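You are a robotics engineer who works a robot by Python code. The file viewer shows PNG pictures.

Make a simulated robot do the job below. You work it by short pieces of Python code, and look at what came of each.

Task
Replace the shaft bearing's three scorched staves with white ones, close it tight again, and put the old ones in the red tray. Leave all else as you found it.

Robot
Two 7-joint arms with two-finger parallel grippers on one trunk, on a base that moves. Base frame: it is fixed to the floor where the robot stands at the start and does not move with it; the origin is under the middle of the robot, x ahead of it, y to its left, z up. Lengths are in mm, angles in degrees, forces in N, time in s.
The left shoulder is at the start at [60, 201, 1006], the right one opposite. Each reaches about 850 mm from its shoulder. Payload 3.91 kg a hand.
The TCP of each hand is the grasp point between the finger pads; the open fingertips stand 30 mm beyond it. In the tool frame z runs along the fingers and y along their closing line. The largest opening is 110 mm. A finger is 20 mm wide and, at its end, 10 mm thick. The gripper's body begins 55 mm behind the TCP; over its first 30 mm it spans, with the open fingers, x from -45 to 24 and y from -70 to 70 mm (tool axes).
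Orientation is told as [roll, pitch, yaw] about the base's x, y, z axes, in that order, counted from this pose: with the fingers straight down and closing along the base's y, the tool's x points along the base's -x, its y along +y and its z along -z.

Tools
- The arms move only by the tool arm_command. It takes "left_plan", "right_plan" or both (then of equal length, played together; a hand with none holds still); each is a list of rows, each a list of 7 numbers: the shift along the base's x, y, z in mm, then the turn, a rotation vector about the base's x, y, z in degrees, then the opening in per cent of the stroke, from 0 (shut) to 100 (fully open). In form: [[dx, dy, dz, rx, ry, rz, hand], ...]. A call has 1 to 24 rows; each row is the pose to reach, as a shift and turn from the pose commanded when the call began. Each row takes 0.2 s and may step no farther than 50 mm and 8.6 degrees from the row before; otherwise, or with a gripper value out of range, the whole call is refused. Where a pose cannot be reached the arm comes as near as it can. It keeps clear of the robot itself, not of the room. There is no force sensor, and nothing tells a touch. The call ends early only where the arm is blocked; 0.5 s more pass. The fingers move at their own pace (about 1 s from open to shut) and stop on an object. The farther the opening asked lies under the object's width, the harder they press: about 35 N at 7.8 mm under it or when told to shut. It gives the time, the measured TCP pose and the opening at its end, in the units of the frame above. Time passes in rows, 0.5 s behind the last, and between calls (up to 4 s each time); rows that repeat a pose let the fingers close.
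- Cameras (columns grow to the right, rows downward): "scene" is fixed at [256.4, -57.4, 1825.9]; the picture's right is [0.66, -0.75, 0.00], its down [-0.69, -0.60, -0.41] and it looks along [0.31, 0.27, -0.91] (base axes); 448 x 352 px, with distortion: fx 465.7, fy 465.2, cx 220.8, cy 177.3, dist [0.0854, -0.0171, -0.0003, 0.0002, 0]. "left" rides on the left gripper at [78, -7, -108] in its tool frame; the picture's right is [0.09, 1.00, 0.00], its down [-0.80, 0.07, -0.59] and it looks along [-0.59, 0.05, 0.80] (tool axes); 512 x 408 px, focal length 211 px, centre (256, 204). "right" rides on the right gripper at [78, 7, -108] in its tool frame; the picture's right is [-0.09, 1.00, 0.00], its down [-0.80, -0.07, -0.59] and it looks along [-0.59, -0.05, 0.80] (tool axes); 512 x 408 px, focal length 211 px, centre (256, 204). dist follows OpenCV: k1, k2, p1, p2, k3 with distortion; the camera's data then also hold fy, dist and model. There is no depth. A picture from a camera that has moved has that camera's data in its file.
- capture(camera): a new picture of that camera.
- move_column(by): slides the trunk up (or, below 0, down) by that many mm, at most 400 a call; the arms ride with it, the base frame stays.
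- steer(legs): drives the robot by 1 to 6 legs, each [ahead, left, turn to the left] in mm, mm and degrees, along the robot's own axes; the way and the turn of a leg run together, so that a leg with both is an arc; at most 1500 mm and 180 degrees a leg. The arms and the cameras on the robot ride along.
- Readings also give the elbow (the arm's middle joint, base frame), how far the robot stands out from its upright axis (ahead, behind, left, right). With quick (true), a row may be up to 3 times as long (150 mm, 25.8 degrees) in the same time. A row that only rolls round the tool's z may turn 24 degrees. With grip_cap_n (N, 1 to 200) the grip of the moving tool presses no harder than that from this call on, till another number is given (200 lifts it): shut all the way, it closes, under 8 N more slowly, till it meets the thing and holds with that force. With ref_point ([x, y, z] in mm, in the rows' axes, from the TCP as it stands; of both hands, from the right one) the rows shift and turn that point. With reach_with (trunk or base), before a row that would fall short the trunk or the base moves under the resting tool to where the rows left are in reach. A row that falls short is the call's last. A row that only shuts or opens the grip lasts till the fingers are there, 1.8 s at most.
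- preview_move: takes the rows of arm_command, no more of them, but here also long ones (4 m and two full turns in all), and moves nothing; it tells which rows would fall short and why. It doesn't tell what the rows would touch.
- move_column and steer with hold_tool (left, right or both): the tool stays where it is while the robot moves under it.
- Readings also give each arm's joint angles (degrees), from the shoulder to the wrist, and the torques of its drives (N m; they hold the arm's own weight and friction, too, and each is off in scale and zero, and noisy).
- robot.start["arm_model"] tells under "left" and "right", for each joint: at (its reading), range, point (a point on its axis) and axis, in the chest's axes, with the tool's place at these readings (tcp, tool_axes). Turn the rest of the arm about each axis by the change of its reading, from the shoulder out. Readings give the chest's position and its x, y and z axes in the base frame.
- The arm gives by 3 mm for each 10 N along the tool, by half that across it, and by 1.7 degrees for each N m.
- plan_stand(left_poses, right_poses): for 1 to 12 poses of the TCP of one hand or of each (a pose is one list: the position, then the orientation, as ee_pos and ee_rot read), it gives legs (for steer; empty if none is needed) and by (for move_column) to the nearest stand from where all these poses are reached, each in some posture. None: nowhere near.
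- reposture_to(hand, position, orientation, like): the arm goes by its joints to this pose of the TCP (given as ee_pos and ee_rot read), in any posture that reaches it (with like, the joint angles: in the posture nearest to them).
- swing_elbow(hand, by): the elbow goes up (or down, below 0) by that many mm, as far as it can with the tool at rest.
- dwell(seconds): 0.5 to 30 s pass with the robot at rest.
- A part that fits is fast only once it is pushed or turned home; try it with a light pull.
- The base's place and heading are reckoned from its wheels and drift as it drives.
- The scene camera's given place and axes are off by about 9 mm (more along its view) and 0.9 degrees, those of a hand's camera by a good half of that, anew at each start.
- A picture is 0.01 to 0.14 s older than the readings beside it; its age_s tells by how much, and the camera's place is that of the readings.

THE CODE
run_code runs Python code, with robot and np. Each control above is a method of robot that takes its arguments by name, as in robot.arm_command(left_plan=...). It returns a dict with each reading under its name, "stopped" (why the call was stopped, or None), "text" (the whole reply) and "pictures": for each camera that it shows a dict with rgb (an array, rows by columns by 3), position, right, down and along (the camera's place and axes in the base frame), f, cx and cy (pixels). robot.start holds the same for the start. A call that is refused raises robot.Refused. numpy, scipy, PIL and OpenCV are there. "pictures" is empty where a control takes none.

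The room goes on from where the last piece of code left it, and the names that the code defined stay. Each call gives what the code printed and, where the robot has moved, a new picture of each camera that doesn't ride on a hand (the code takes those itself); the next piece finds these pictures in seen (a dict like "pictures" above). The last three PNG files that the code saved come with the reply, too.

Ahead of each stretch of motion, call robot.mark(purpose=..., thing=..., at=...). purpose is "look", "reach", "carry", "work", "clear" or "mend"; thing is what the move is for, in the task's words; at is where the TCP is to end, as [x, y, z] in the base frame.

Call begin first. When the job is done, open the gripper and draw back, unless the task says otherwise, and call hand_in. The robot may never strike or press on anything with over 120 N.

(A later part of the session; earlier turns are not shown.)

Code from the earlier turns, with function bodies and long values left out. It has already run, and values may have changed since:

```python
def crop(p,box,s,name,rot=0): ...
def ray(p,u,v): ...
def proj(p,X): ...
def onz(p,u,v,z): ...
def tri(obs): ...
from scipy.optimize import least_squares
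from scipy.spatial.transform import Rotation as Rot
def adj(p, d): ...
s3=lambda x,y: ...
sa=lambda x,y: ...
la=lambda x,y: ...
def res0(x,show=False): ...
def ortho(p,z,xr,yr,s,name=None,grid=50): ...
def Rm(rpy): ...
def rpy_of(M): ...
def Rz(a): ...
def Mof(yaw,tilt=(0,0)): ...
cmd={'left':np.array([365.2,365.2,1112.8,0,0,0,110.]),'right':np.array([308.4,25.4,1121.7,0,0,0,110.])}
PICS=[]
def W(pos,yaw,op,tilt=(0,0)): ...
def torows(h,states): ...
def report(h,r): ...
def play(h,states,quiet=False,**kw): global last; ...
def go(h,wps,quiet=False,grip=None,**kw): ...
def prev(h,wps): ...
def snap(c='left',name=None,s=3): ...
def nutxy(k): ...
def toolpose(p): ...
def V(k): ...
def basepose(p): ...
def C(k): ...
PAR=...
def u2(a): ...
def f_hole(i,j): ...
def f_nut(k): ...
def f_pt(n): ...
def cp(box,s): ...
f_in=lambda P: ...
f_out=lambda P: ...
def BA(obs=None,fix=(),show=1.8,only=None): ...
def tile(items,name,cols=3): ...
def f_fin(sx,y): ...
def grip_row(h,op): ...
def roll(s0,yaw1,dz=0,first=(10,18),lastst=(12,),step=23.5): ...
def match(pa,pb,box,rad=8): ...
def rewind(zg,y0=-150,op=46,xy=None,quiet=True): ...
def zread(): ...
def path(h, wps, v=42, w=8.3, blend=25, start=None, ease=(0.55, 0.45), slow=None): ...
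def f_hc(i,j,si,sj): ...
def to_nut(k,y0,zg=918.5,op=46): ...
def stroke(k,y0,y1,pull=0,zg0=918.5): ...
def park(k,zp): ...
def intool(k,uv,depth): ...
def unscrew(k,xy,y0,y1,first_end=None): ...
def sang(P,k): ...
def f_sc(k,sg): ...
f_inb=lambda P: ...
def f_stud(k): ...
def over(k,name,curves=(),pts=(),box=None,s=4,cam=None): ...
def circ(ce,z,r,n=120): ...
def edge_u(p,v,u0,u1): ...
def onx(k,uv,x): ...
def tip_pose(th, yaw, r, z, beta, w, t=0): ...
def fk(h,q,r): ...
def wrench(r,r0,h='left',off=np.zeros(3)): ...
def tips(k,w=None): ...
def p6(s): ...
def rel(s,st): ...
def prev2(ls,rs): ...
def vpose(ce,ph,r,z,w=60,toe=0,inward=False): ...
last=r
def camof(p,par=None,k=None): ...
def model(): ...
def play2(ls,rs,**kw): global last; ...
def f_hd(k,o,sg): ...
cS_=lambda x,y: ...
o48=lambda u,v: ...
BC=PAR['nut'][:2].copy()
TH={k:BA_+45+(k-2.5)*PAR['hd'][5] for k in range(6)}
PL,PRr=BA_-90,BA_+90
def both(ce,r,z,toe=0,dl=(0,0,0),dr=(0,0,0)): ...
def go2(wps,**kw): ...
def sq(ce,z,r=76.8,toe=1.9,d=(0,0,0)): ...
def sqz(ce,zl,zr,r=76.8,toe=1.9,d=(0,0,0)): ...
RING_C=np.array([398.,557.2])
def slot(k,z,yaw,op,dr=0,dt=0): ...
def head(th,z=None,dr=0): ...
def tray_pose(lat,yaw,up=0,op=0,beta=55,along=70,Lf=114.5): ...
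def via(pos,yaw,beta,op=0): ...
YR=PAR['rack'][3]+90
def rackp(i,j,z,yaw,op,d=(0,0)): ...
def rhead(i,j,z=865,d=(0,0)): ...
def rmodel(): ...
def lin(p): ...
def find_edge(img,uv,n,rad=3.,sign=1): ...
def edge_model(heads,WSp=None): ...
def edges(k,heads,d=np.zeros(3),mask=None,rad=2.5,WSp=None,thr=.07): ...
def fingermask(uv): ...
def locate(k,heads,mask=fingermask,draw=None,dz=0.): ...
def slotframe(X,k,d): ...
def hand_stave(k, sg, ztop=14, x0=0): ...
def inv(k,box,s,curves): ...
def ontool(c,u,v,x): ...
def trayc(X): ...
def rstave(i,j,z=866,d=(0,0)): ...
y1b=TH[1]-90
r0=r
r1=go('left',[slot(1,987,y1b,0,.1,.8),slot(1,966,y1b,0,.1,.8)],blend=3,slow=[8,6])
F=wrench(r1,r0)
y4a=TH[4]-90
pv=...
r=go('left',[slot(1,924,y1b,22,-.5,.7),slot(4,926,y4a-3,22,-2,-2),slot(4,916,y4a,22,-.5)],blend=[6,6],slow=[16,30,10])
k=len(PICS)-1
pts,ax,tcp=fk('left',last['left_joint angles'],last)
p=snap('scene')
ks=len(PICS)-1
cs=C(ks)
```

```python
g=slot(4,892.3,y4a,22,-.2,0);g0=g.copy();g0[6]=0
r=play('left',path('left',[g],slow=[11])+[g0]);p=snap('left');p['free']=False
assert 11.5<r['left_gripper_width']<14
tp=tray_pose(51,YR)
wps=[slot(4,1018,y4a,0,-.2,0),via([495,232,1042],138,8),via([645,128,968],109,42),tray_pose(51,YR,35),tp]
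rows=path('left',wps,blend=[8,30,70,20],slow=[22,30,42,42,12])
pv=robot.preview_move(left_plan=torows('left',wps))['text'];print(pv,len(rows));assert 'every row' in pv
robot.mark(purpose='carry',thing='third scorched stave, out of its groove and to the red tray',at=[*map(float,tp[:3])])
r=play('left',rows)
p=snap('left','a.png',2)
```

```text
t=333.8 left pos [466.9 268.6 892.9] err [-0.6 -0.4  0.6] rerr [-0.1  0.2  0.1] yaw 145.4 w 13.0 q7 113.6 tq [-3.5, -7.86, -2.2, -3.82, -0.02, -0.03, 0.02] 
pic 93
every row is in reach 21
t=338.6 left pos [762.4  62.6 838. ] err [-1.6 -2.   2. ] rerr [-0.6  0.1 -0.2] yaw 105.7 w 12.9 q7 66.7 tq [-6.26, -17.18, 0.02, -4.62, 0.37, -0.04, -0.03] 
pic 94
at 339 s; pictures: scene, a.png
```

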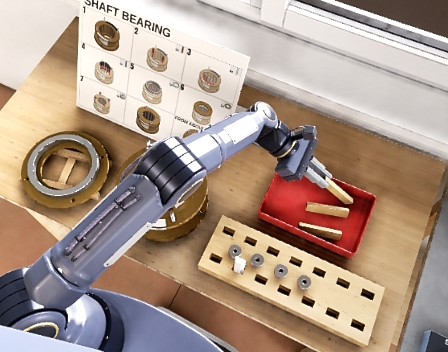

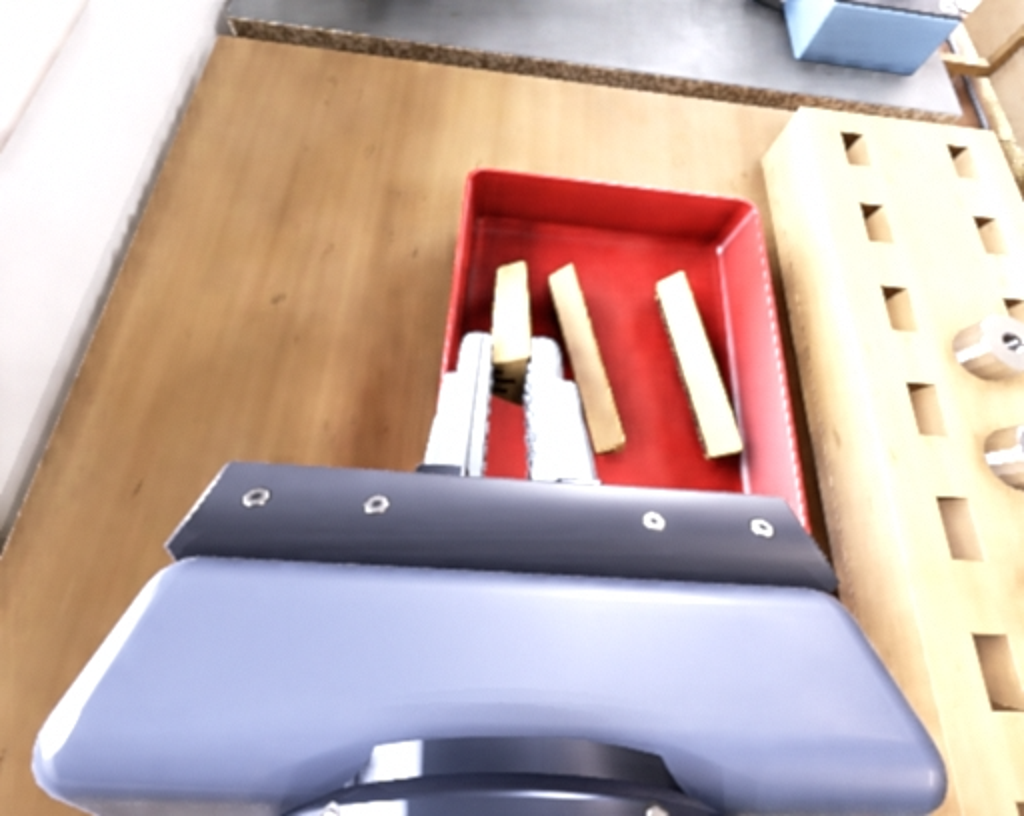

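```python
pre=rackp(0,1,905,YR,26,(-.7,0))
wps=[via([738,62,890],YR,42,26),via([pre[0]+22,pre[1],942],YR,4,26),pre]
pv=robot.preview_move(left_plan=torows('left',wps))['text'];print(pv);assert 'every row' in pv
robot.mark(purpose='clear',thing='third scorched stave',at=[*map(float,tp[:3])])
play('left',[grip_row('left',26)])
robot.mark(purpose='reach',thing='last white stave in the rack',at=[*map(float,rackp(0,1,881,YR,26)[:3])])
r=go('left',wps,blend=[30,26],slow=[35,42,20])
p=snap('left');k=len(PICS)-1
over(k,'a.png',model()+[(rstave(0,1),(255,0,0))],box=(220,130,300,210),s=12)
```

```text
left hand would fall short: row 2 (row 2: joint 2, 6 at its end (1 is at the shoulder); short by 140.0 mm and 187.0 degrees; another posture of the arm reaches the last pose; with reach_with the robot looks for a place from which the rows are in reach)
Traceback (most recent call last):
  File "code106", line 3, in <module>
    pv=robot.preview_move(left_plan=torows('left',wps))['text'];print(pv);assert 'every row' in pv
                                                                                 ^^^^^^^^^^^^^^^^^
AssertionError
at 339 s; pictures: scene
```

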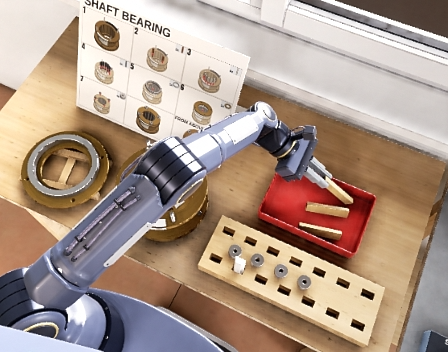

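```python
print(last['left_joint angles'],last['left_elbow'],last['chest position'])
print([(j['at'],j['range']) for j in robot.start['arm_model']['left']['joints']] if 'joints' in robot.start['arm_model']['left'] else robot.start['arm_model']['left'])
rows=path('left',wps,blend=[30,26],slow=[35,42,20]);print(len(rows))
prev('left',rows)
print(np.array(torows('left',wps)))
```

```text
[-28.2, 77.4, -30.5, 56.4, 78.7, 61.7, 66.7] [460.7, 221.5, 1128.6] [137.2, 61.7, 1007.1]
{'at': [4.18, -0.69, -4.32, 88.48, -19.88, 89.17, -8.73], 'range': [[-129.0, 129.0], [-84.0, 118.0], [-147.0, 147.0], [2.0, 152.0], [-164.0, 164.0], [-115.0, 115.0], [-172.0, 172.0]], 'point': [[59.1, 145.5, -150.8], [58.9, 200.6, 0.4], [57.6, 235.2, 95.7], [54.5, 316.0, 318.1], [153.2, 331.1, 316.8], [362.9, 363.4, 314.0], [362.9, 363.4, 244.0]], 'axis': [[-0.001, 0.3422, 0.9397], [-0.0725, 0.9371, -0.3413], [0.013, -0.3413, -0.9399], [-0.1474, 0.929, -0.3394], [-0.9883, -0.152, 0.0133], [-0.152, 0.9884, 0.0007], [-0.001, -0.0008, 1.0]], 'slides': [False, False, False, False, False, False, False], 'tcp': [363.1, 363.6, 109.0], 'tool_axes': [[-1.0, -0.0001, -0.001], [-0.0001, 1.0, 0.0008], [0.001, 0.0008, -1.0]]}
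11
left hand would fall short: row 11 (row 11: joint 2, 6 at its end (1 is at the shoulder); short by 5.0 mm and 179.0 degrees; another posture of the arm reaches the last pose; with reach_with the robot looks for a place from which the rows are in reach)
[[ -26.    -2.6   54.    12.5    3.5   -0.    23.6]
 [-263.4    5.7  106.  -297.6  -83.1    0.    23.6]
 [-285.4    5.7   69.  -293.8  -82.     0.    23.6]]
at 339 s; pictures: scene
```

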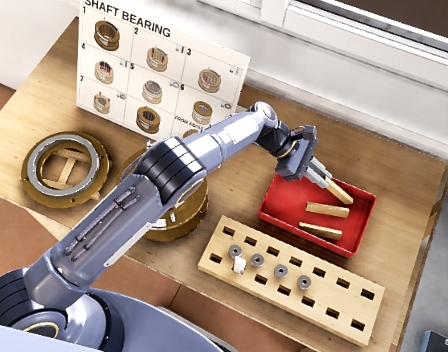

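```python
print(np.array(torows('left',rows)))
```

```text
[[  -8.    -0.8   16.7    3.9    1.1    0.    23.6]
 [ -25.8   -1.9   45.    10.9    3.     0.    23.6]
 [ -59.2   -1.4   61.3   17.6    4.9    0.    23.6]
 [ -98.6   -0.    69.9   23.7    6.6   -0.    23.6]
 [-138.1    1.3   78.6   29.8    8.3    0.    23.6]
 [-177.6    2.7   87.2   35.9   10.     0.    23.6]
 [-217.1    4.1   95.8   42.    11.7   -0.    23.6]
 [-254.     5.3  101.4   47.7   13.3    0.    23.6]
 [-270.7    5.7   92.6   50.4   14.1    0.    23.6]
 [-281.     5.7   76.4   52.2   14.6    0.    23.6]
 [-285.4    5.7   69.  -293.8  -82.     0.    23.6]]
at 339 s; pictures: none, as the robot has not moved
```

```python
def torows(h,states):
    c=cmd[h];M0=Mof(c[3],c[4:6]);rows=[]
    for s in states:
        rv=np.degrees(Rot.from_matrix(Mof(s[3],s[4:6])@M0.T).as_rotvec())
        n=np.linalg.norm(rv)
        if n>1e-6 and abs(s[3]-c[3])>160:
            u=rv/n; rv=min([rv+360*k*u for k in(-1,0,1)],key=lambda q:abs(q[2]-(s[3]-c[3])))
        rows.append([float(v) for v in [*(s[:3]-c[:3]),*rv,np.clip(s[6]/1.1,0,100)]])
    return rows
def chk(h,wps):
    pv=robot.preview_move(**{h+'_plan':torows(h,wps)})['text'];print(pv);assert 'every row' in pv
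chk('left',wps)
robot.mark(purpose='clear',thing='third scorched stave',at=[*map(float,tp[:3])])
play('left',[grip_row('left',26)])
robot.mark(purpose='reach',thing='last white stave in the rack',at=[*map(float,rackp(0,1,881,YR,26)[:3])])
r=go('left',wps,blend=[30,26],slow=[35,42,20])
p=snap('left');k=len(PICS)-1
over(k,'a.png',model()+[(rstave(0,1),(255,0,0))],box=(220,130,300,210),s=12)
```

```text
every row is in reach
t=339.9 left pos [762.4  64.3 837.3] err [-1.6 -0.3  1.3] rerr [ 0.1  0.1 -0.2] yaw 105.7 w 25.7 q7 66.8 tq [-7.14, -19.61, 0.19, -5.03, 0.78, 0.45, 0.0] 
t=343.4 left pos [477.5  68.7 902.9] err [-1.  -1.6 -2.1] rerr [-0.1 -0.   0.2] yaw 105.7 w 25.7 q7 103.4 tq [-2.24, -11.28, -3.15, -3.86, 0.07, -0.07, -0.01] 
pic 95
at 343 s; pictures: scene, a.png
```

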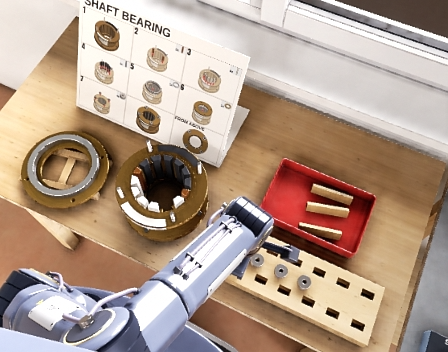

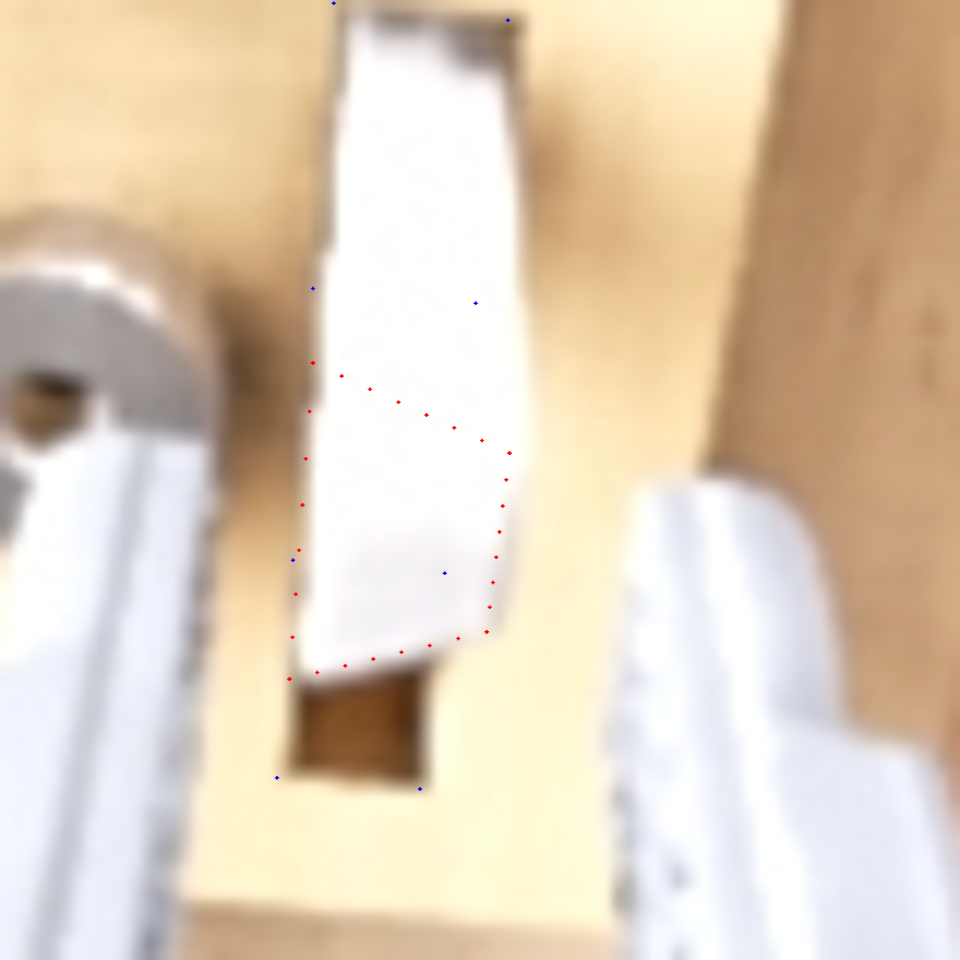

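```python
c=C(95);f=cp((220,130),12)
P=np.array([onz(c,*f(*q),866) for q in [(300,688),(500,637)]])
T=(P-c['t'])@c['M'];off=(T[:,:2]-[[-12.1,-6.7],[-6.9,6.7]]).mean(0);dw=c['M'][:,:2]@off
print(T,off,dw,c['t']-cmd['left'][:3])
assert np.linalg.norm(dw)<3
y4b=TH[4]+90-360
g=cmd['left'].copy();g[:2]+=dw[:2]*.8;g[2]=881.5
g0=g.copy();g0[6]=0
up=g0.copy();up[2]=950
wps=[up,W([476,150,1015],35,0),slot(4,1030,y4b+6,0,0,12),slot(4,996,y4b,0,0,0)]
chk('left',[g]+wps)
r=play('left',path('left',[g],slow=[11])+[g0]);p=snap('left');p['free']=False
assert 11.5<r['left_gripper_width']<14
robot.mark(purpose='carry',thing='white stave, into the empty groove of the shaft bearing',at=[*map(float,slot(4,891,y4b,0)[:3])])
rows=path('left',wps,blend=[18,50,14],slow=[24,42,42,14]);print(len(rows))
print([ (np.round(s[:3]).tolist(),round(np.linalg.norm(s[:2]-f_nut(1)(PAR)[:2]))) for s in rows[10:]])
assert all(s[2]-114>910 or np.linalg.norm(s[:2]-f_nut(1)(PAR)[:2])>24 for s in rows)
r=play('left',rows)
p=snap('left');k=len(PICS)-1
d=locate(k,[2,3]);c=C(k)
print(slotframe(c['t']+c['M']@[0,0,114],4,d))
over(k,'a.png',model()+[(hand_stave(k,-1),(0,255,255))],box=(190,70,330,220),s=8)
```

```text
[[-12.8  -7.1  37.9]
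 [ -7.3   6.5  37.9]] [-0.5 -0.3] [ 0.1  0.6 -0. ] [-0.4 -0.3 -1. ]
every row is in reach
t=345.2 left pos [478.2  70.9 881. ] err [-0.4  0.1 -0.5] rerr [-0.1 -0.   0.2] yaw 105.7 w 12.7 q7 102.1 tq [-2.54, -11.67, -3.13, -3.5, 0.0, 0.0, 0.01] 
pic 96
22
[([476.0, 150.0, 1007.0], 91), ([476.0, 161.0, 1012.0], 79), ([476.0, 174.0, 1016.0], 67), ([476.0, 187.0, 1020.0], 55), ([477.0, 201.0, 1022.0], 42), ([477.0, 216.0, 1024.0], 31), ([477.0, 230.0, 1026.0], 23), ([477.0, 245.0, 1028.0], 23), ([476.0, 259.0, 1026.0], 29), ([473.0, 265.0, 1015.0], 32), ([469.0, 268.0, 1002.0], 33), ([467.0, 269.0, 996.0], 33)]
t=350.0 left pos [467.4 269.6 995.8] err [ 0.   0.8 -0.2] rerr [0.1 0.  0.2] yaw -34.6 w 12.7 q7 -26.0 tq [-3.6, -4.58, 1.22, -5.31, -0.11, -0.06, 0.05] 
pic 97
pic 97 bearing seen off by [-0.72, -0.16, -0.21] bloom 0.18 n 55 rms 0.3 {'h2': 0.69, 'h3': -0.21, 'we': -0.14, 'wi': -0.03, 'wo': 0.0}
[ -1.4   0.5 882.5]
at 350 s; pictures: scene, a.png
```

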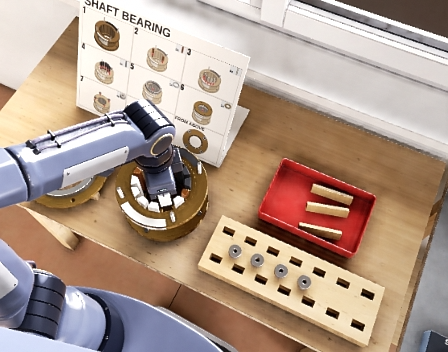

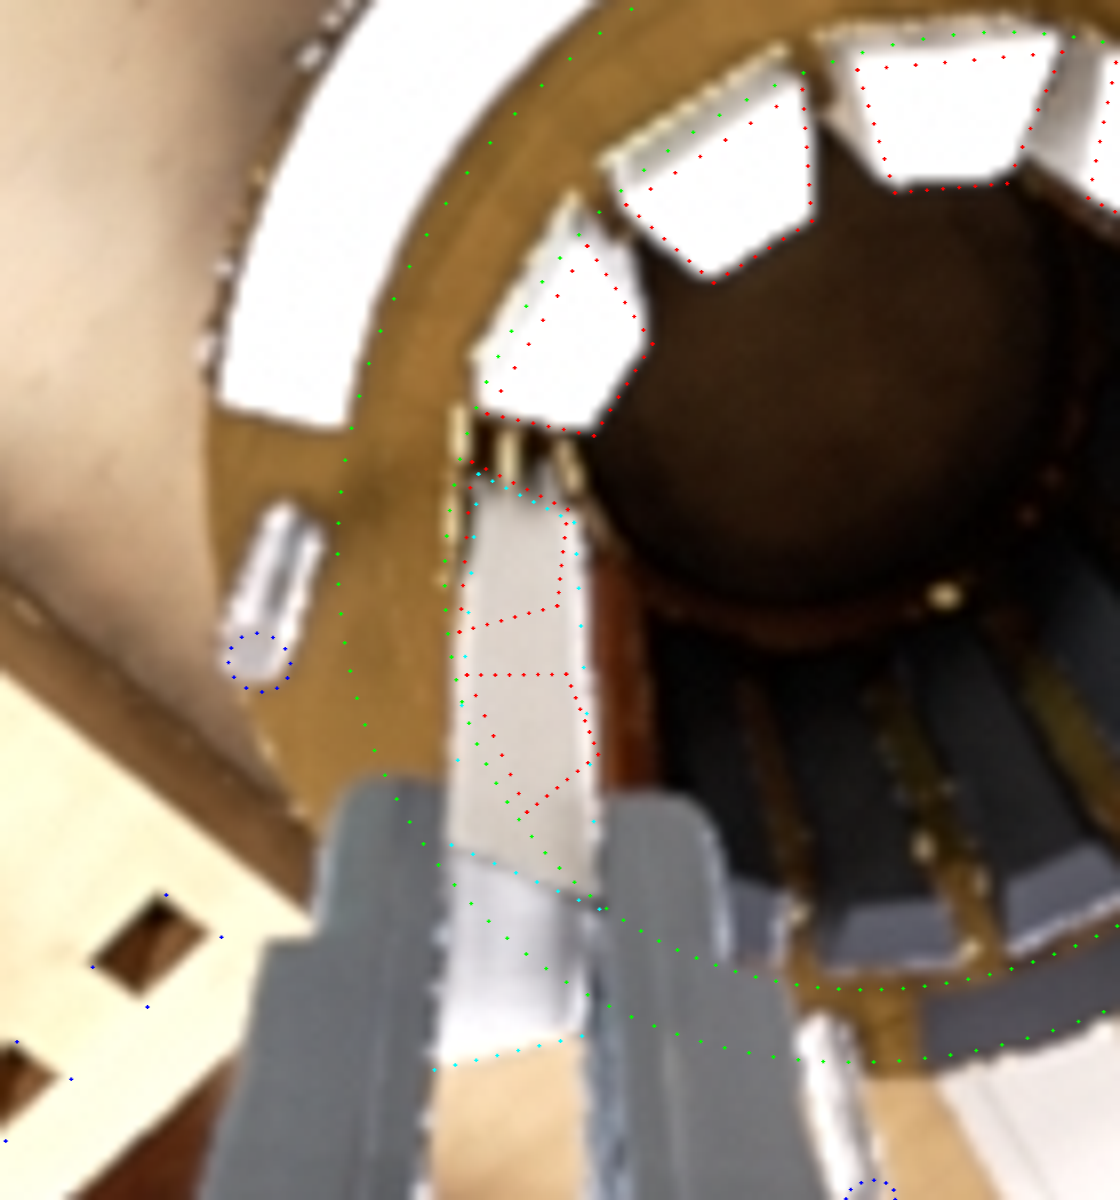

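```python
r0=r;dr,dt=1.3,-.3
r1=go('left',[slot(4,987,y4b,0,dr,dt),slot(4,966,y4b,0,dr,dt)],blend=3,slow=[8,6])
p=snap('left');k=len(PICS)-1
F=wrench(r1,r0);print(F)
d=locate(k,[2,3]);c=C(k);sf=slotframe(c['t']+c['M']@[0,0,114],4,d);print(sf)
over(k,'b.png',[(hand_stave(k,-1),(0,255,255))],box=(200,70,330,220),s=6)
if r1['left_ee_pos'][2]-966<2.5 and F[2]>-6:
    dr,dt=.7,-.1
    rows=path('left',[slot(4,945,y4b,0,dr,dt),slot(4,896,y4b,0,dr,dt),slot(4,885.5,y4b,0,dr,dt)],blend=3,slow=[11,13,5])
    r=play('left',rows)
    p=snap('left');p['free']=False;k=len(PICS)-1
    print(wrench(r,r1))
    d=locate(k,[2,3]);c=C(k)
    print(slotframe(c['t']+c['M']@[0,0,14],4,d))
    over(k,'a.png',[(hand_stave(k,-1),(0,255,255))],box=(190,70,340,230),s=7)
```

```text
t=351.4 left pos [466.8 268.7 966.2] err [0.4 0.8 0.2] rerr [ 0.2 -0.1  0.4] yaw -34.6 w 12.7 q7 -27.2 tq [-3.1, -4.61, 1.28, -5.44, 0.05, 0.07, 0.01] 
pic 98
[-0.6 -0.2  0.5]
pic 98 bearing seen off by [0.18, 0.03, 0.05] bloom 0.11 n 53 rms 0.32 {'h2': 0.49, 'h3': -0.13, 'we': -0.12, 'wi': -0.11, 'wo': -0.0}
[  0.3   0.  851.8]
t=353.4 left pos [467.3 268.7 891.1] err [0.4 0.4 5.6] rerr [ 0.2 -0.   0.4] yaw -34.6 w 12.7 q7 -32.5 tq [-2.65, -2.86, 1.58, -2.71, 0.31, -1.14, 0.08] 
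pic 99
[  4.3  -3.1 -17.7]
pic 99 bearing seen off by [-0.2, -0.33, 0.6] bloom -0.2 n 46 rms 0.39 {'h2': 0.84, 'h3': -0.77, 'we': -0.01, 'wi': -0.06, 'wo': -0.04}
[  0.1   0.2 876.8]
at 353 s; pictures: scene, b.png, a.png
```

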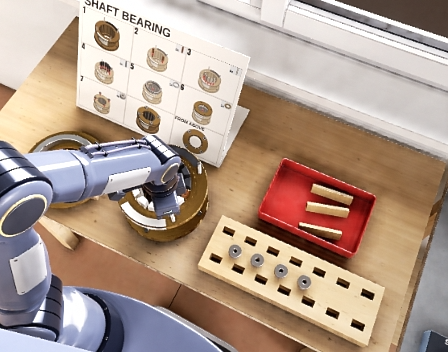

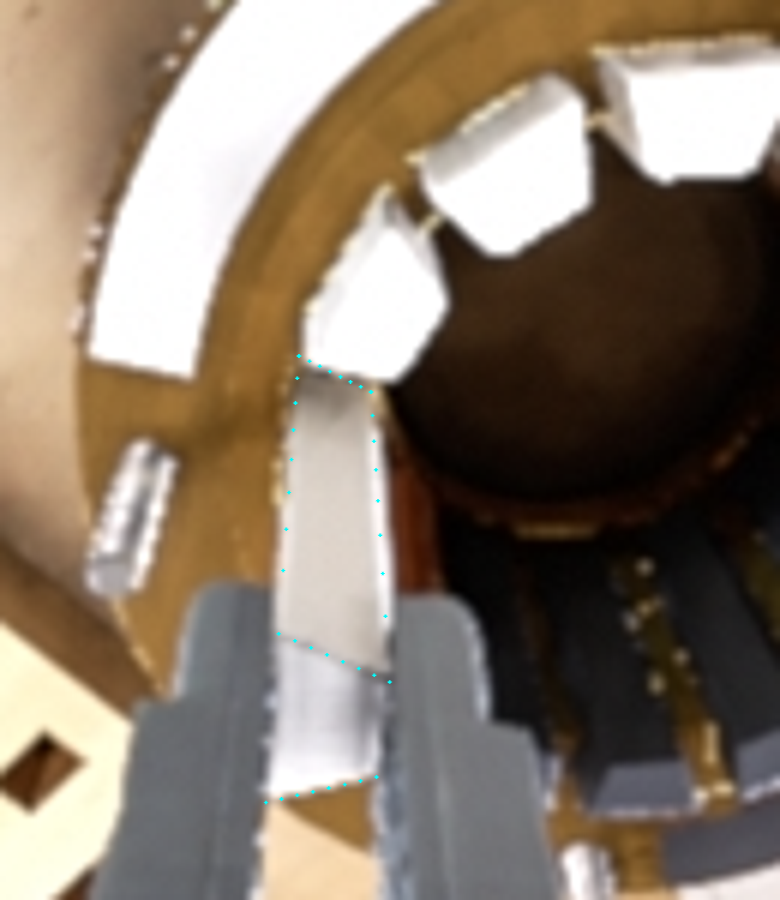

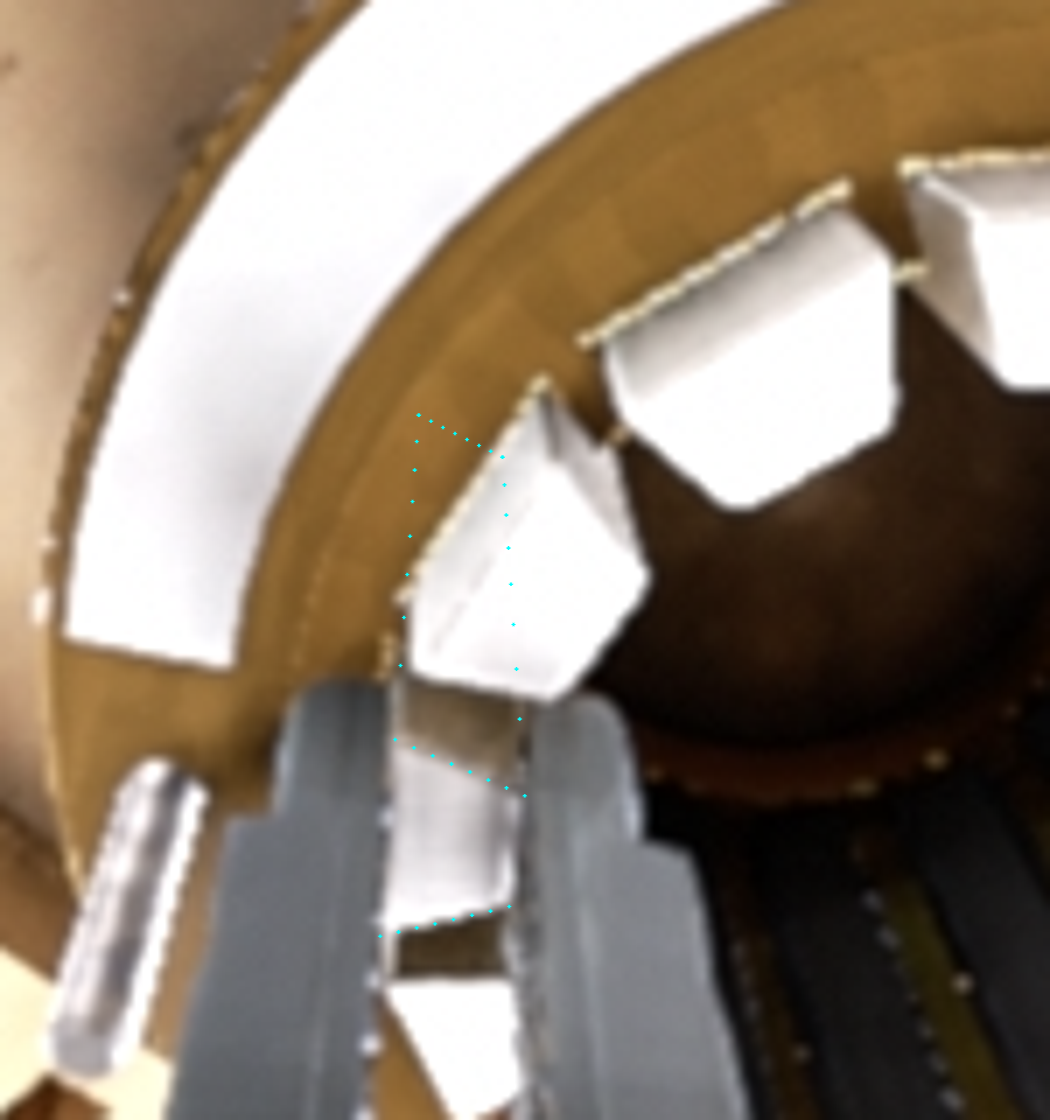

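```python
import linecache
ks_=[k for k in linecache.cache if k.startswith('code')]
a0,b0=both(RING_C,94,865)
st=slot(4,891,y4b,22,.4,-.1)
wl=[slot(4,935,y4b,22,0,0),W([470,400,975],0,60),W([a0[0],a0[1],945],56,60),a0]
wr=[W([400,120,1110],35,60),W([b0[0]+10,b0[1]-25,1010],58,60),b0]
ls=path('left',wl,start=st,blend=[12,60,40],slow=[20,40,40,22]);rs=path('right',wr,v=48,blend=[80,50],slow=[48,48,28]);print(len(ls),len(rs))
n=max(len(ls),len(rs));A=ls+[ls[-1]]*(n-len(ls));B=rs+[rs[-1]]*(n-len(rs))
print([int(np.linalg.norm(a[:2]-b[:2])) for a,b in zip(A,B)]);print([int(a[6]) for a in A]);print([int(a[2]) for a in A])
A2=A[1::2]+[A[-1]]+[w[0] for w in (sq(RING_C,814),sq(RING_C,953),sq(BC,953),sq(BC,890))]
B2=B[1::2]+[B[-1]]+[w[1] for w in (sq(RING_C,814),sq(RING_C,953),sq(BC,953),sq(BC,890))]
print(prev2(A2,B2))
```

```text
18 22
[519, 473, 437, 421, 405, 390, 376, 362, 350, 339, 329, 318, 308, 289, 256, 219, 205, 199, 195, 192, 189, 188]
[22, 22, 60, 60, 60, 60, 60, 60, 60, 60, 60, 60, 60, 60, 60, 60, 60, 60, 60, 60, 60, 60]
[901, 920, 938, 947, 956, 964, 968, 969, 966, 962, 957, 953, 949, 935, 916, 895, 874, 865, 865, 865, 865, 865]
every row is in reach
at 353 s; pictures: scene
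```

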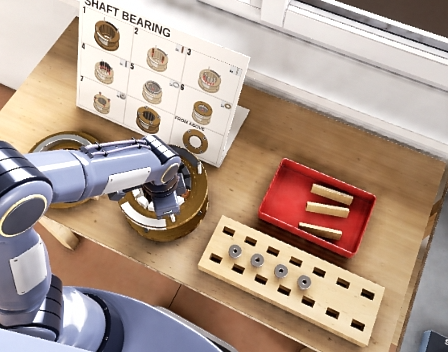

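```python
robot.mark(purpose='clear',thing='white stave',at=[*map(float,slot(4,935,y4b,22)[:3])])
play('left',[slot(4,891,y4b,0,.4,-.1),st])
A[2]=A[2].copy();A[2][6]=22
robot.mark(purpose='reach',thing='steel ring of the shaft bearing, with both hands',at=[*map(float,both(RING_C,88,814)[0][:3])])
R_FREE=play2(A,B)
print(last['left_joint angles'],last['left_elbow'],last['right_joint angles'],last['right_elbow'],last['chest position'])
pl=snap('left');pr=snap('right');kl,kr=len(PICS)-2,len(PICS)-1
rc=[(circ(RING_C,798.5,83),(0,255,0)),(circ(RING_C,798.5,68),(0,255,0))]
over(kl,'a.png',rc,box=(70,0,440,250),s=3);over(kr,'b.png',rc+model(),box=(70,0,440,250),s=3);
```

```text
t=354.3 left pos [467.7 268.7 890.8] err [ 0.6  0.1 -0.2] rerr [ 0.3 -0.1  0.4] yaw -34.6 w 22.0 q7 -32.3 tq [-4.02, -6.73, 0.47, -3.95, -0.05, 0.02, 0.06] 
t=361.3 left pos [443.9 639.  864.7] err [-0.6  0.1 -0.3] rerr [-0.1  0.3  0.2] yaw 60.3 w 59.9 q7 18.6 tq [-4.39, -14.26, 1.72, -4.97, 0.03, 0.05, -0.02] 
t=361.3 right pos [349.1 474.8 867. ] err [-2.4 -0.7  2. ] rerr [-0.2  0.1 -0. ] yaw 60.3 w 59.5 q7 24.3 tq [-4.27, -16.62, 1.09, -8.44, -0.09, 0.0, 0.01] 
[24.9, 29.6, -13.0, 86.3, -12.5, 53.6, 18.6] [257.2, 468.7, 1255.7] [-64.2, 82.2, 5.3, 41.6, -13.7, 75.4, 24.3] [321.5, 171.4, 1153.5] [135.9, 65.1, 1004.9]
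pic 100
pic 101
at 361 s; pictures: scene, a.png, b.png
```

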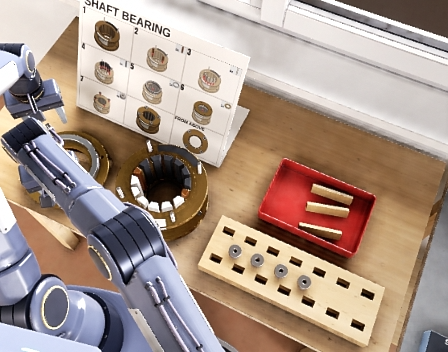

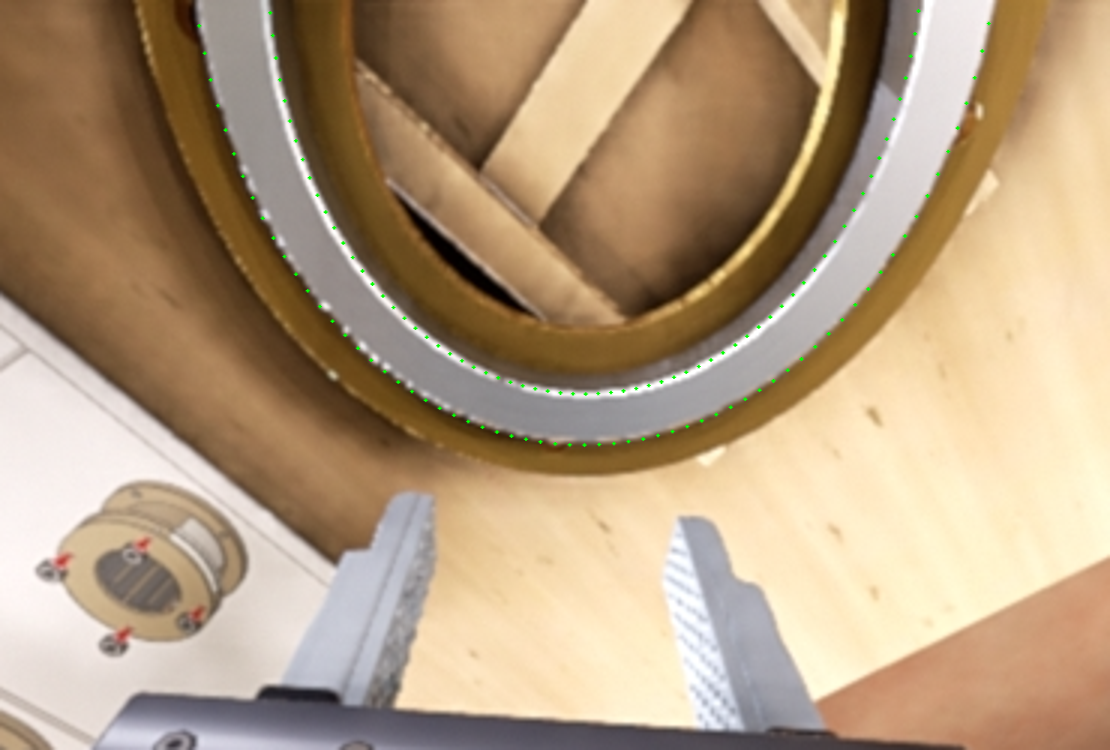

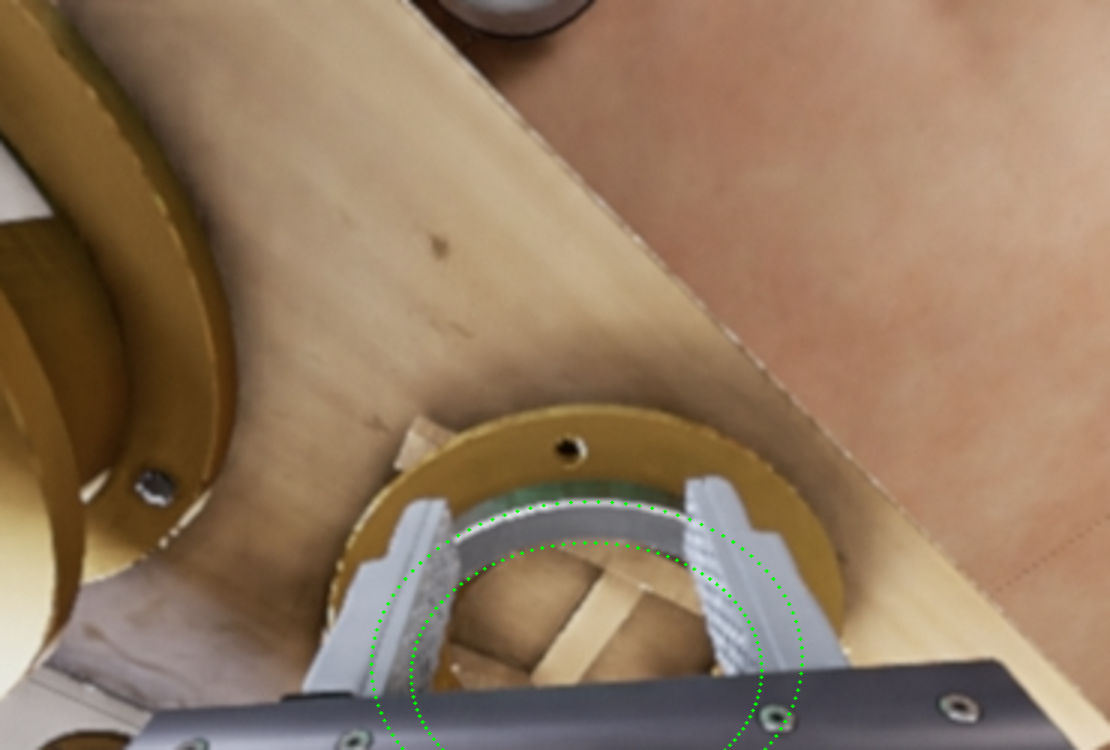

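```python
ce=np.array([398.,556.6])
def bz(ce,r,zl,zr,toe=0):
    a,b=both(ce,r,0,toe);a[2]=zl;b[2]=zr;return a,b
go2([bz(ce,92.5,828,827),bz(ce,91.5,813.8,812.6),bz(ce,81,813.8,812.6,toe=1),sqz(ce,813.8,812.8)],blend=[5,2.5,0],slow=[16,7,3,2.2])
print(wrench(last,R_FREE,'left'),wrench(last,R_FREE,'right'))
pl=snap('left');pr=snap('right');pl['free']=pr['free']=False
robot.mark(purpose='carry',thing='steel ring, back around the staves of the shaft bearing',at=[*map(float,vpose(BC,PL,87.5,892)[:3])])
go2([sqz(ce,826,832)],blend=0,slow=[4])
print(wrench(last,R_FREE,'left'),wrench(last,R_FREE,'right'))
pl=snap('left');pr=snap('right');pl['free']=pr['free']=False
tile([(PICS[j],(170,90,350,240) if PICS[j]['cam']=='left' else (170,100,350,250),3) for j in (60,102,104,61,103,105)],'a.png',3)
```

```text
t=363.8 left pos [441.5 633.5 815.6] err [ 5.5 10.2  1.8] rerr [ 2.5 -1.5 -0. ] yaw 60.3 w 59.9 q7 18.7 tq [-6.91, -9.96, 4.38, 7.57, 2.05, 6.52, 0.18] 
t=363.8 right pos [354.7 481.6 812.2] err [-5.8 -9.1 -0.6] rerr [-1.9  0.9 -0. ] yaw 60.3 w 59.7 q7 23.7 tq [-0.85, -18.96, -0.82, -19.15, -2.19, -5.29, -0.14] 
[-21.4 -26.4   6. ] [18.4 22.1 -1.2]
pic 102
pic 103
t=365.2 left pos [441.3 634.  829.1] err [ 5.3 10.7  3.1] rerr [ 2.2 -1.  -0.1] yaw 60.3 w 59.9 q7 18.6 tq [-6.29, -9.29, 4.11, 6.47, 2.12, 6.08, 0.2] 
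t=365.2 right pos [354.1 481.9 828. ] err [-6.4 -8.8 -4. ] rerr [-2.1  1.  -0. ] yaw 60.3 w 59.7 q7 23.7 tq [-0.73, -24.14, -0.76, -20.77, -2.48, -4.95, -0.09] 
[-19.6 -24.7   3.4] [18.9 20.   7.8]
pic 104
pic 105
at 365 s; pictures: scene, a.png
```

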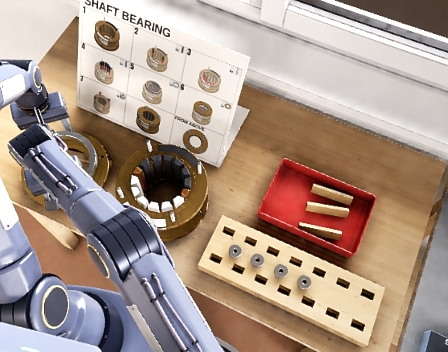

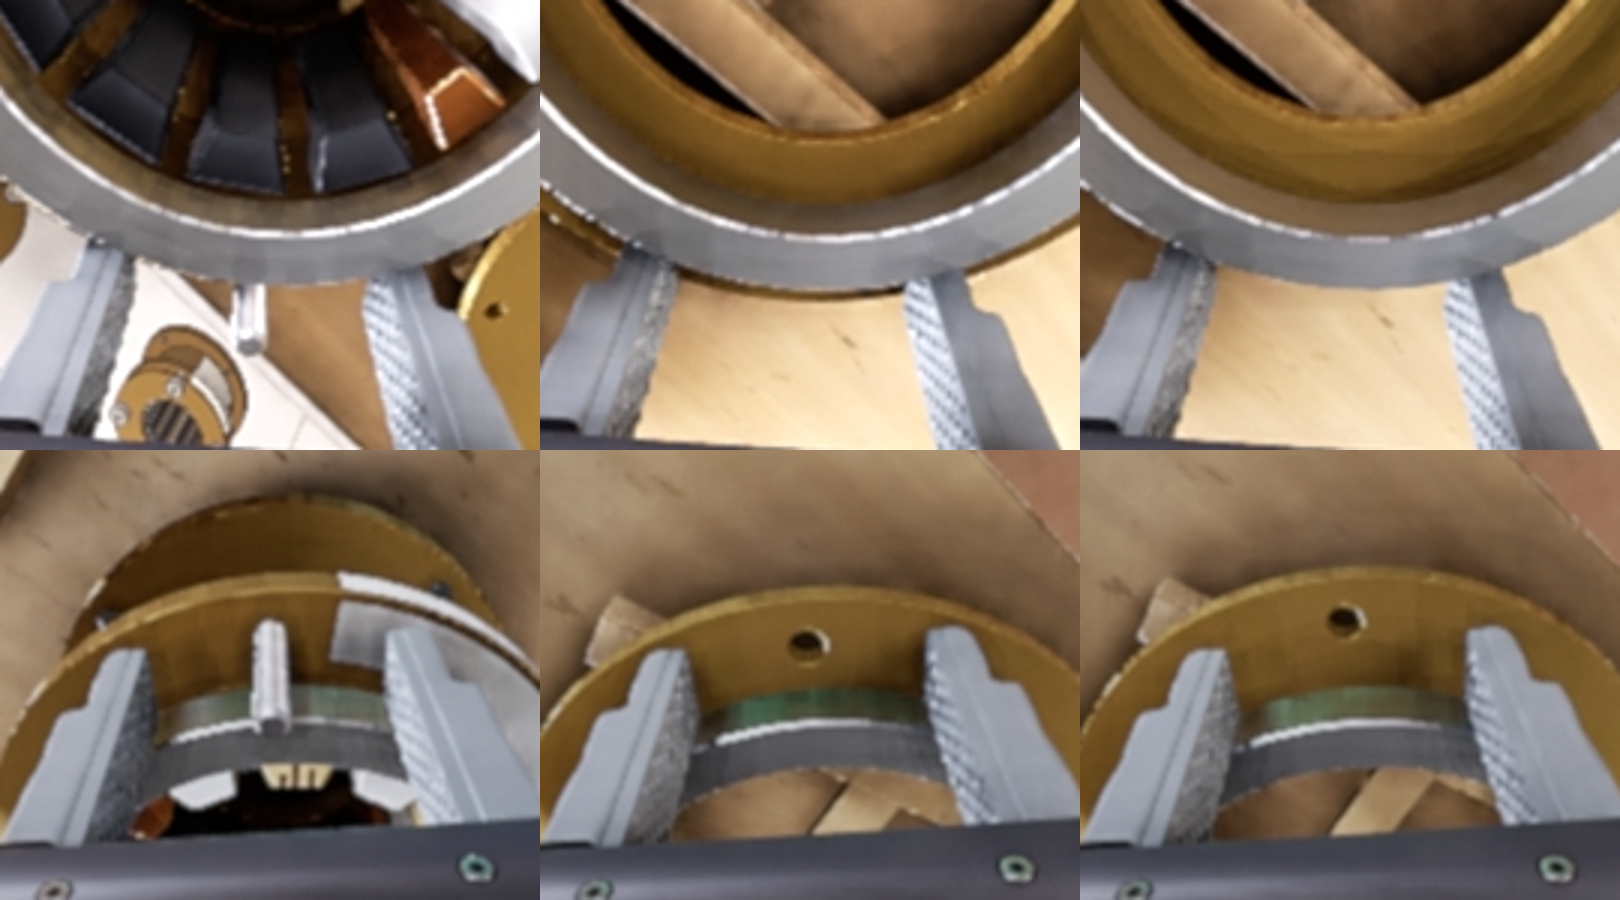

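```python
wps=[sqz(ce,955,958),sqz(BC,956,956),sqz(BC,945.5,944.5)]
go2(wps,blend=[26,6],slow=[20,24,8],ease=(.5,.5))
print(wrench(last,R_FREE,'left'),wrench(last,R_FREE,'right'))
pl=snap('left');pr=snap('right');pl['free']=pr['free']=False;kl,kr=len(PICS)-2,len(PICS)-1
mid=(np.array(last['left_ee_pos'])+last['right_ee_pos'])/2;print(mid-np.r_[BC,0])
zt=mid[2]-33.6+18
rc=[(circ(BC,zt,83),(0,255,255)),(circ(BC,zt,68),(0,255,255))]
m=[c_ for c_ in model() if c_[1]!=(0,255,0)]
over(kl,'a.png',rc+m,box=(70,0,440,250),s=4);over(kr,'b.png',rc+m,box=(120,60,390,250),s=5);
```

```text
t=369.6 left pos [541.9 393.6 945.6] err [3.4 9.9 0.1] rerr [ 1.8 -0.8  0.4] yaw 60.3 w 60.0 q7 59.9 tq [-12.23, -8.89, 10.35, 1.72, 5.33, 3.25, 0.07] 
t=369.6 right pos [457.5 243.3 941.8] err [-5.5 -7.8 -2.7] rerr [-1.6  0.7  0.3] yaw 60.3 w 59.8 q7 11.7 tq [-4.98, -11.27, 1.5, -20.25, -1.23, -4.77, 0.19] 
[-20.3 -24.6   2. ] [18.2 19.  -3. ]
pic 106
pic 107
[ -0.8   1.5 943.7]
at 370 s; pictures: scene, a.png, b.png
```

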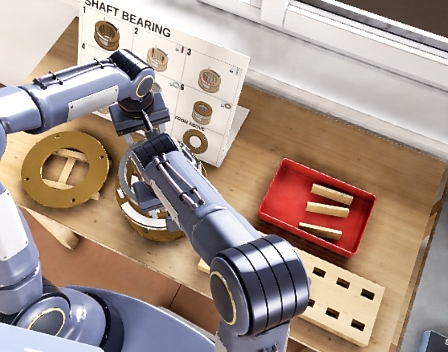

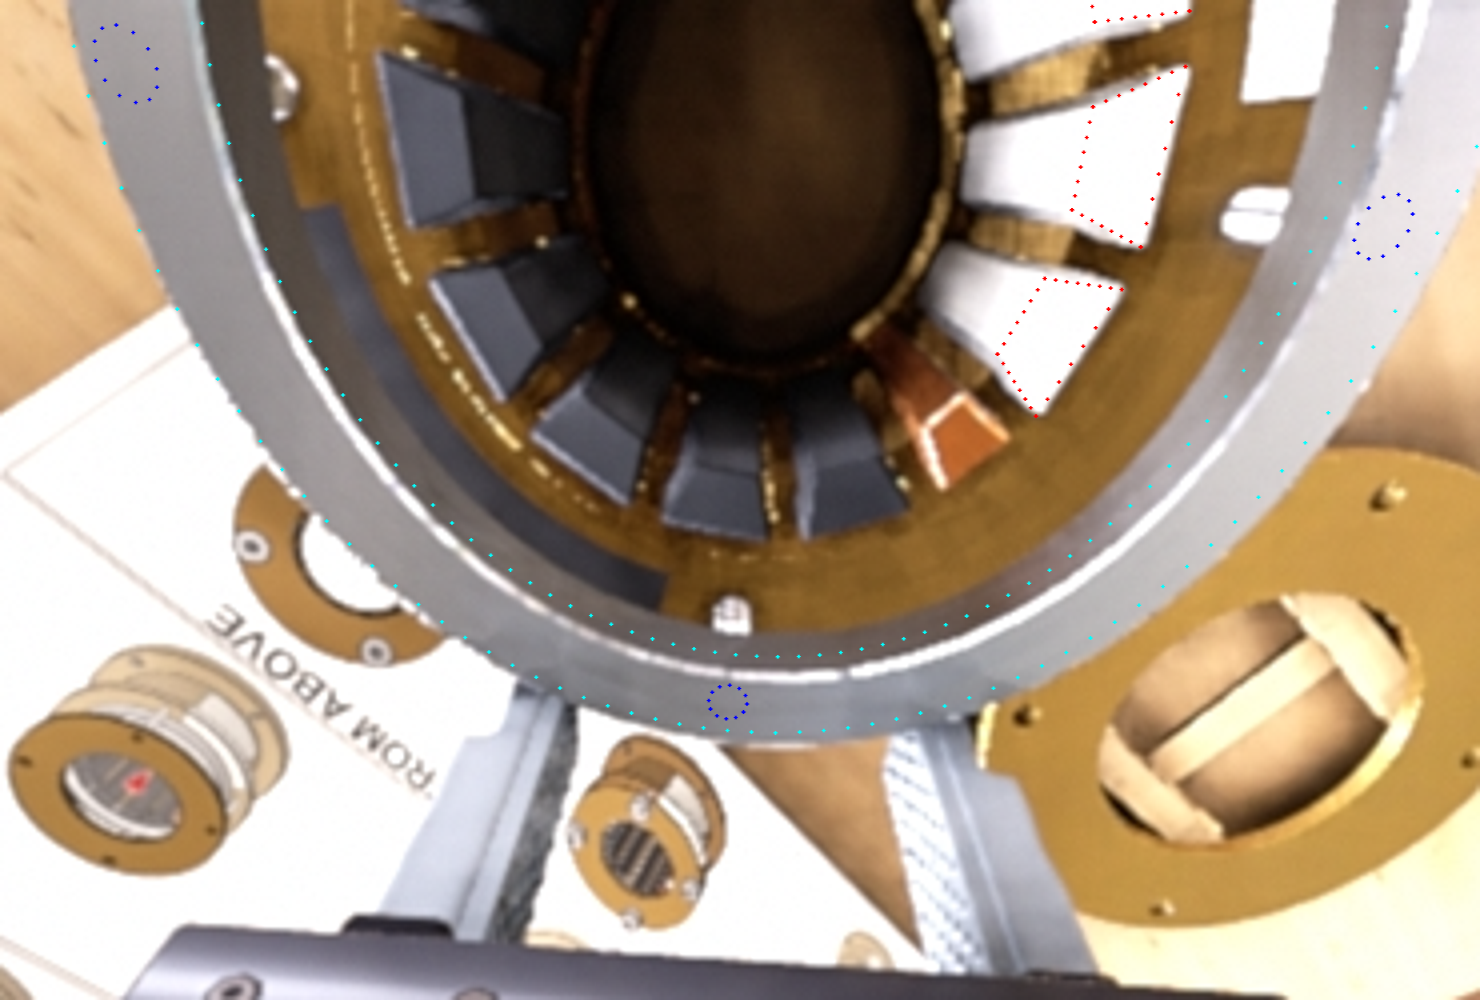

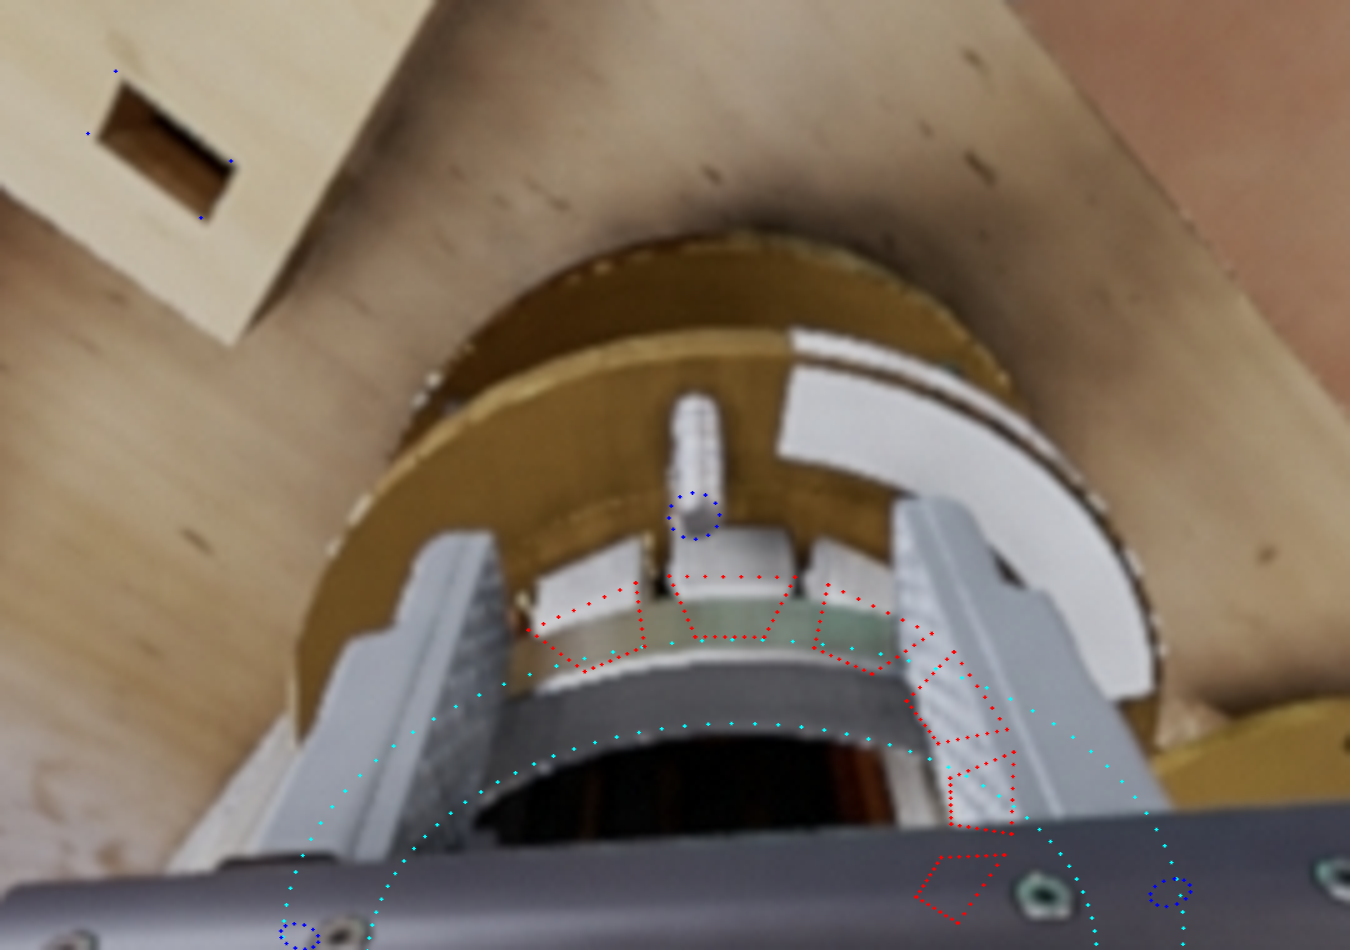

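```python
def rim_edges(k,ce,z,rad,angs,ch,sign,win=5,thr=.03):
    c=C(k);rgb=PICS[k]['rgb']/255.
    img={'b':rgb[:,:,2],'g':rgb.mean(2),'sat':rgb[:,:,2]-rgb[:,:,0]}[ch];out=[]
    for a in angs:
        X=np.r_[ce,z]+rad*u2(a);uv,u1,ut=proj(c,[X,X+.1*u2(a),X+.1*u2(a+90)])
        tv=(ut-uv)/np.linalg.norm(ut-uv);nn=np.array([tv[1],-tv[0]]);nn*=np.sign(nn@(u1-uv))
        if not(6<uv[0]<506 and 6<uv[1]<228): continue
        e,g=find_edge(img,uv,nn,win,sign)
        if g>thr: out.append((a,uv+e*nn,nn,g))
    return out
def fit_rim(k,E,rad,x0,zw=0.):
    c=C(k);a=np.array([e[0] for e in E]);U=np.array([e[1] for e in E]);N=np.array([e[2] for e in E])
    f=lambda x:np.r_[((U-proj(c,x+rad*np.array([u2(t) for t in a])))*N).sum(1),zw*(x[2]-x0[2])]
    s=least_squares(f,x0,loss='soft_l1',f_scale=.3);return s.x,float(np.sqrt(np.mean(s.fun**2))),len(E)
angs=np.arange(-40,160,3.)
ims=[]
for k,ce_,z_ in ((100,RING_C,798.3),(56,BC,877),(58,BC,877),(60,BC,891),(106,BC+[-1,2],928.3)):
    x=np.r_[ce_,z_]
    for win in (5,2.5):
        E=rim_edges(k,x[:2],x[2],83,angs,'sat',1,win,.015);x,rms,n=fit_rim(k,E,83,x)
    print(k,x,x[:2]-(RING_C if k==100 else BC),rms,n)
    ims.append(over(k,None,[(circ(x[:2],x[2],83),(255,0,0))],box=(70,0,440,250),s=2))
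tile([(i,(0,0,740,500),1) for i in ims],'a.png',2)
```

```text
100 [397.7 556.4 800.1] [-0.3 -0.8] 0.38939408271491766 63
56 [500.9 317.3 877.8] [0.4 0.3] 0.37987266668041186 36
58 [500.4 319.2 876.2] [-0.1  2.3] 0.6240815018981484 33
60 [501.  318.3 888.4] [0.5 1.3] 0.7021746988957697 55
106 [500.6 319.5 929.7] [0.1 2.6] 0.7896037194183827 46
at 370 s; pictures: a.png
```

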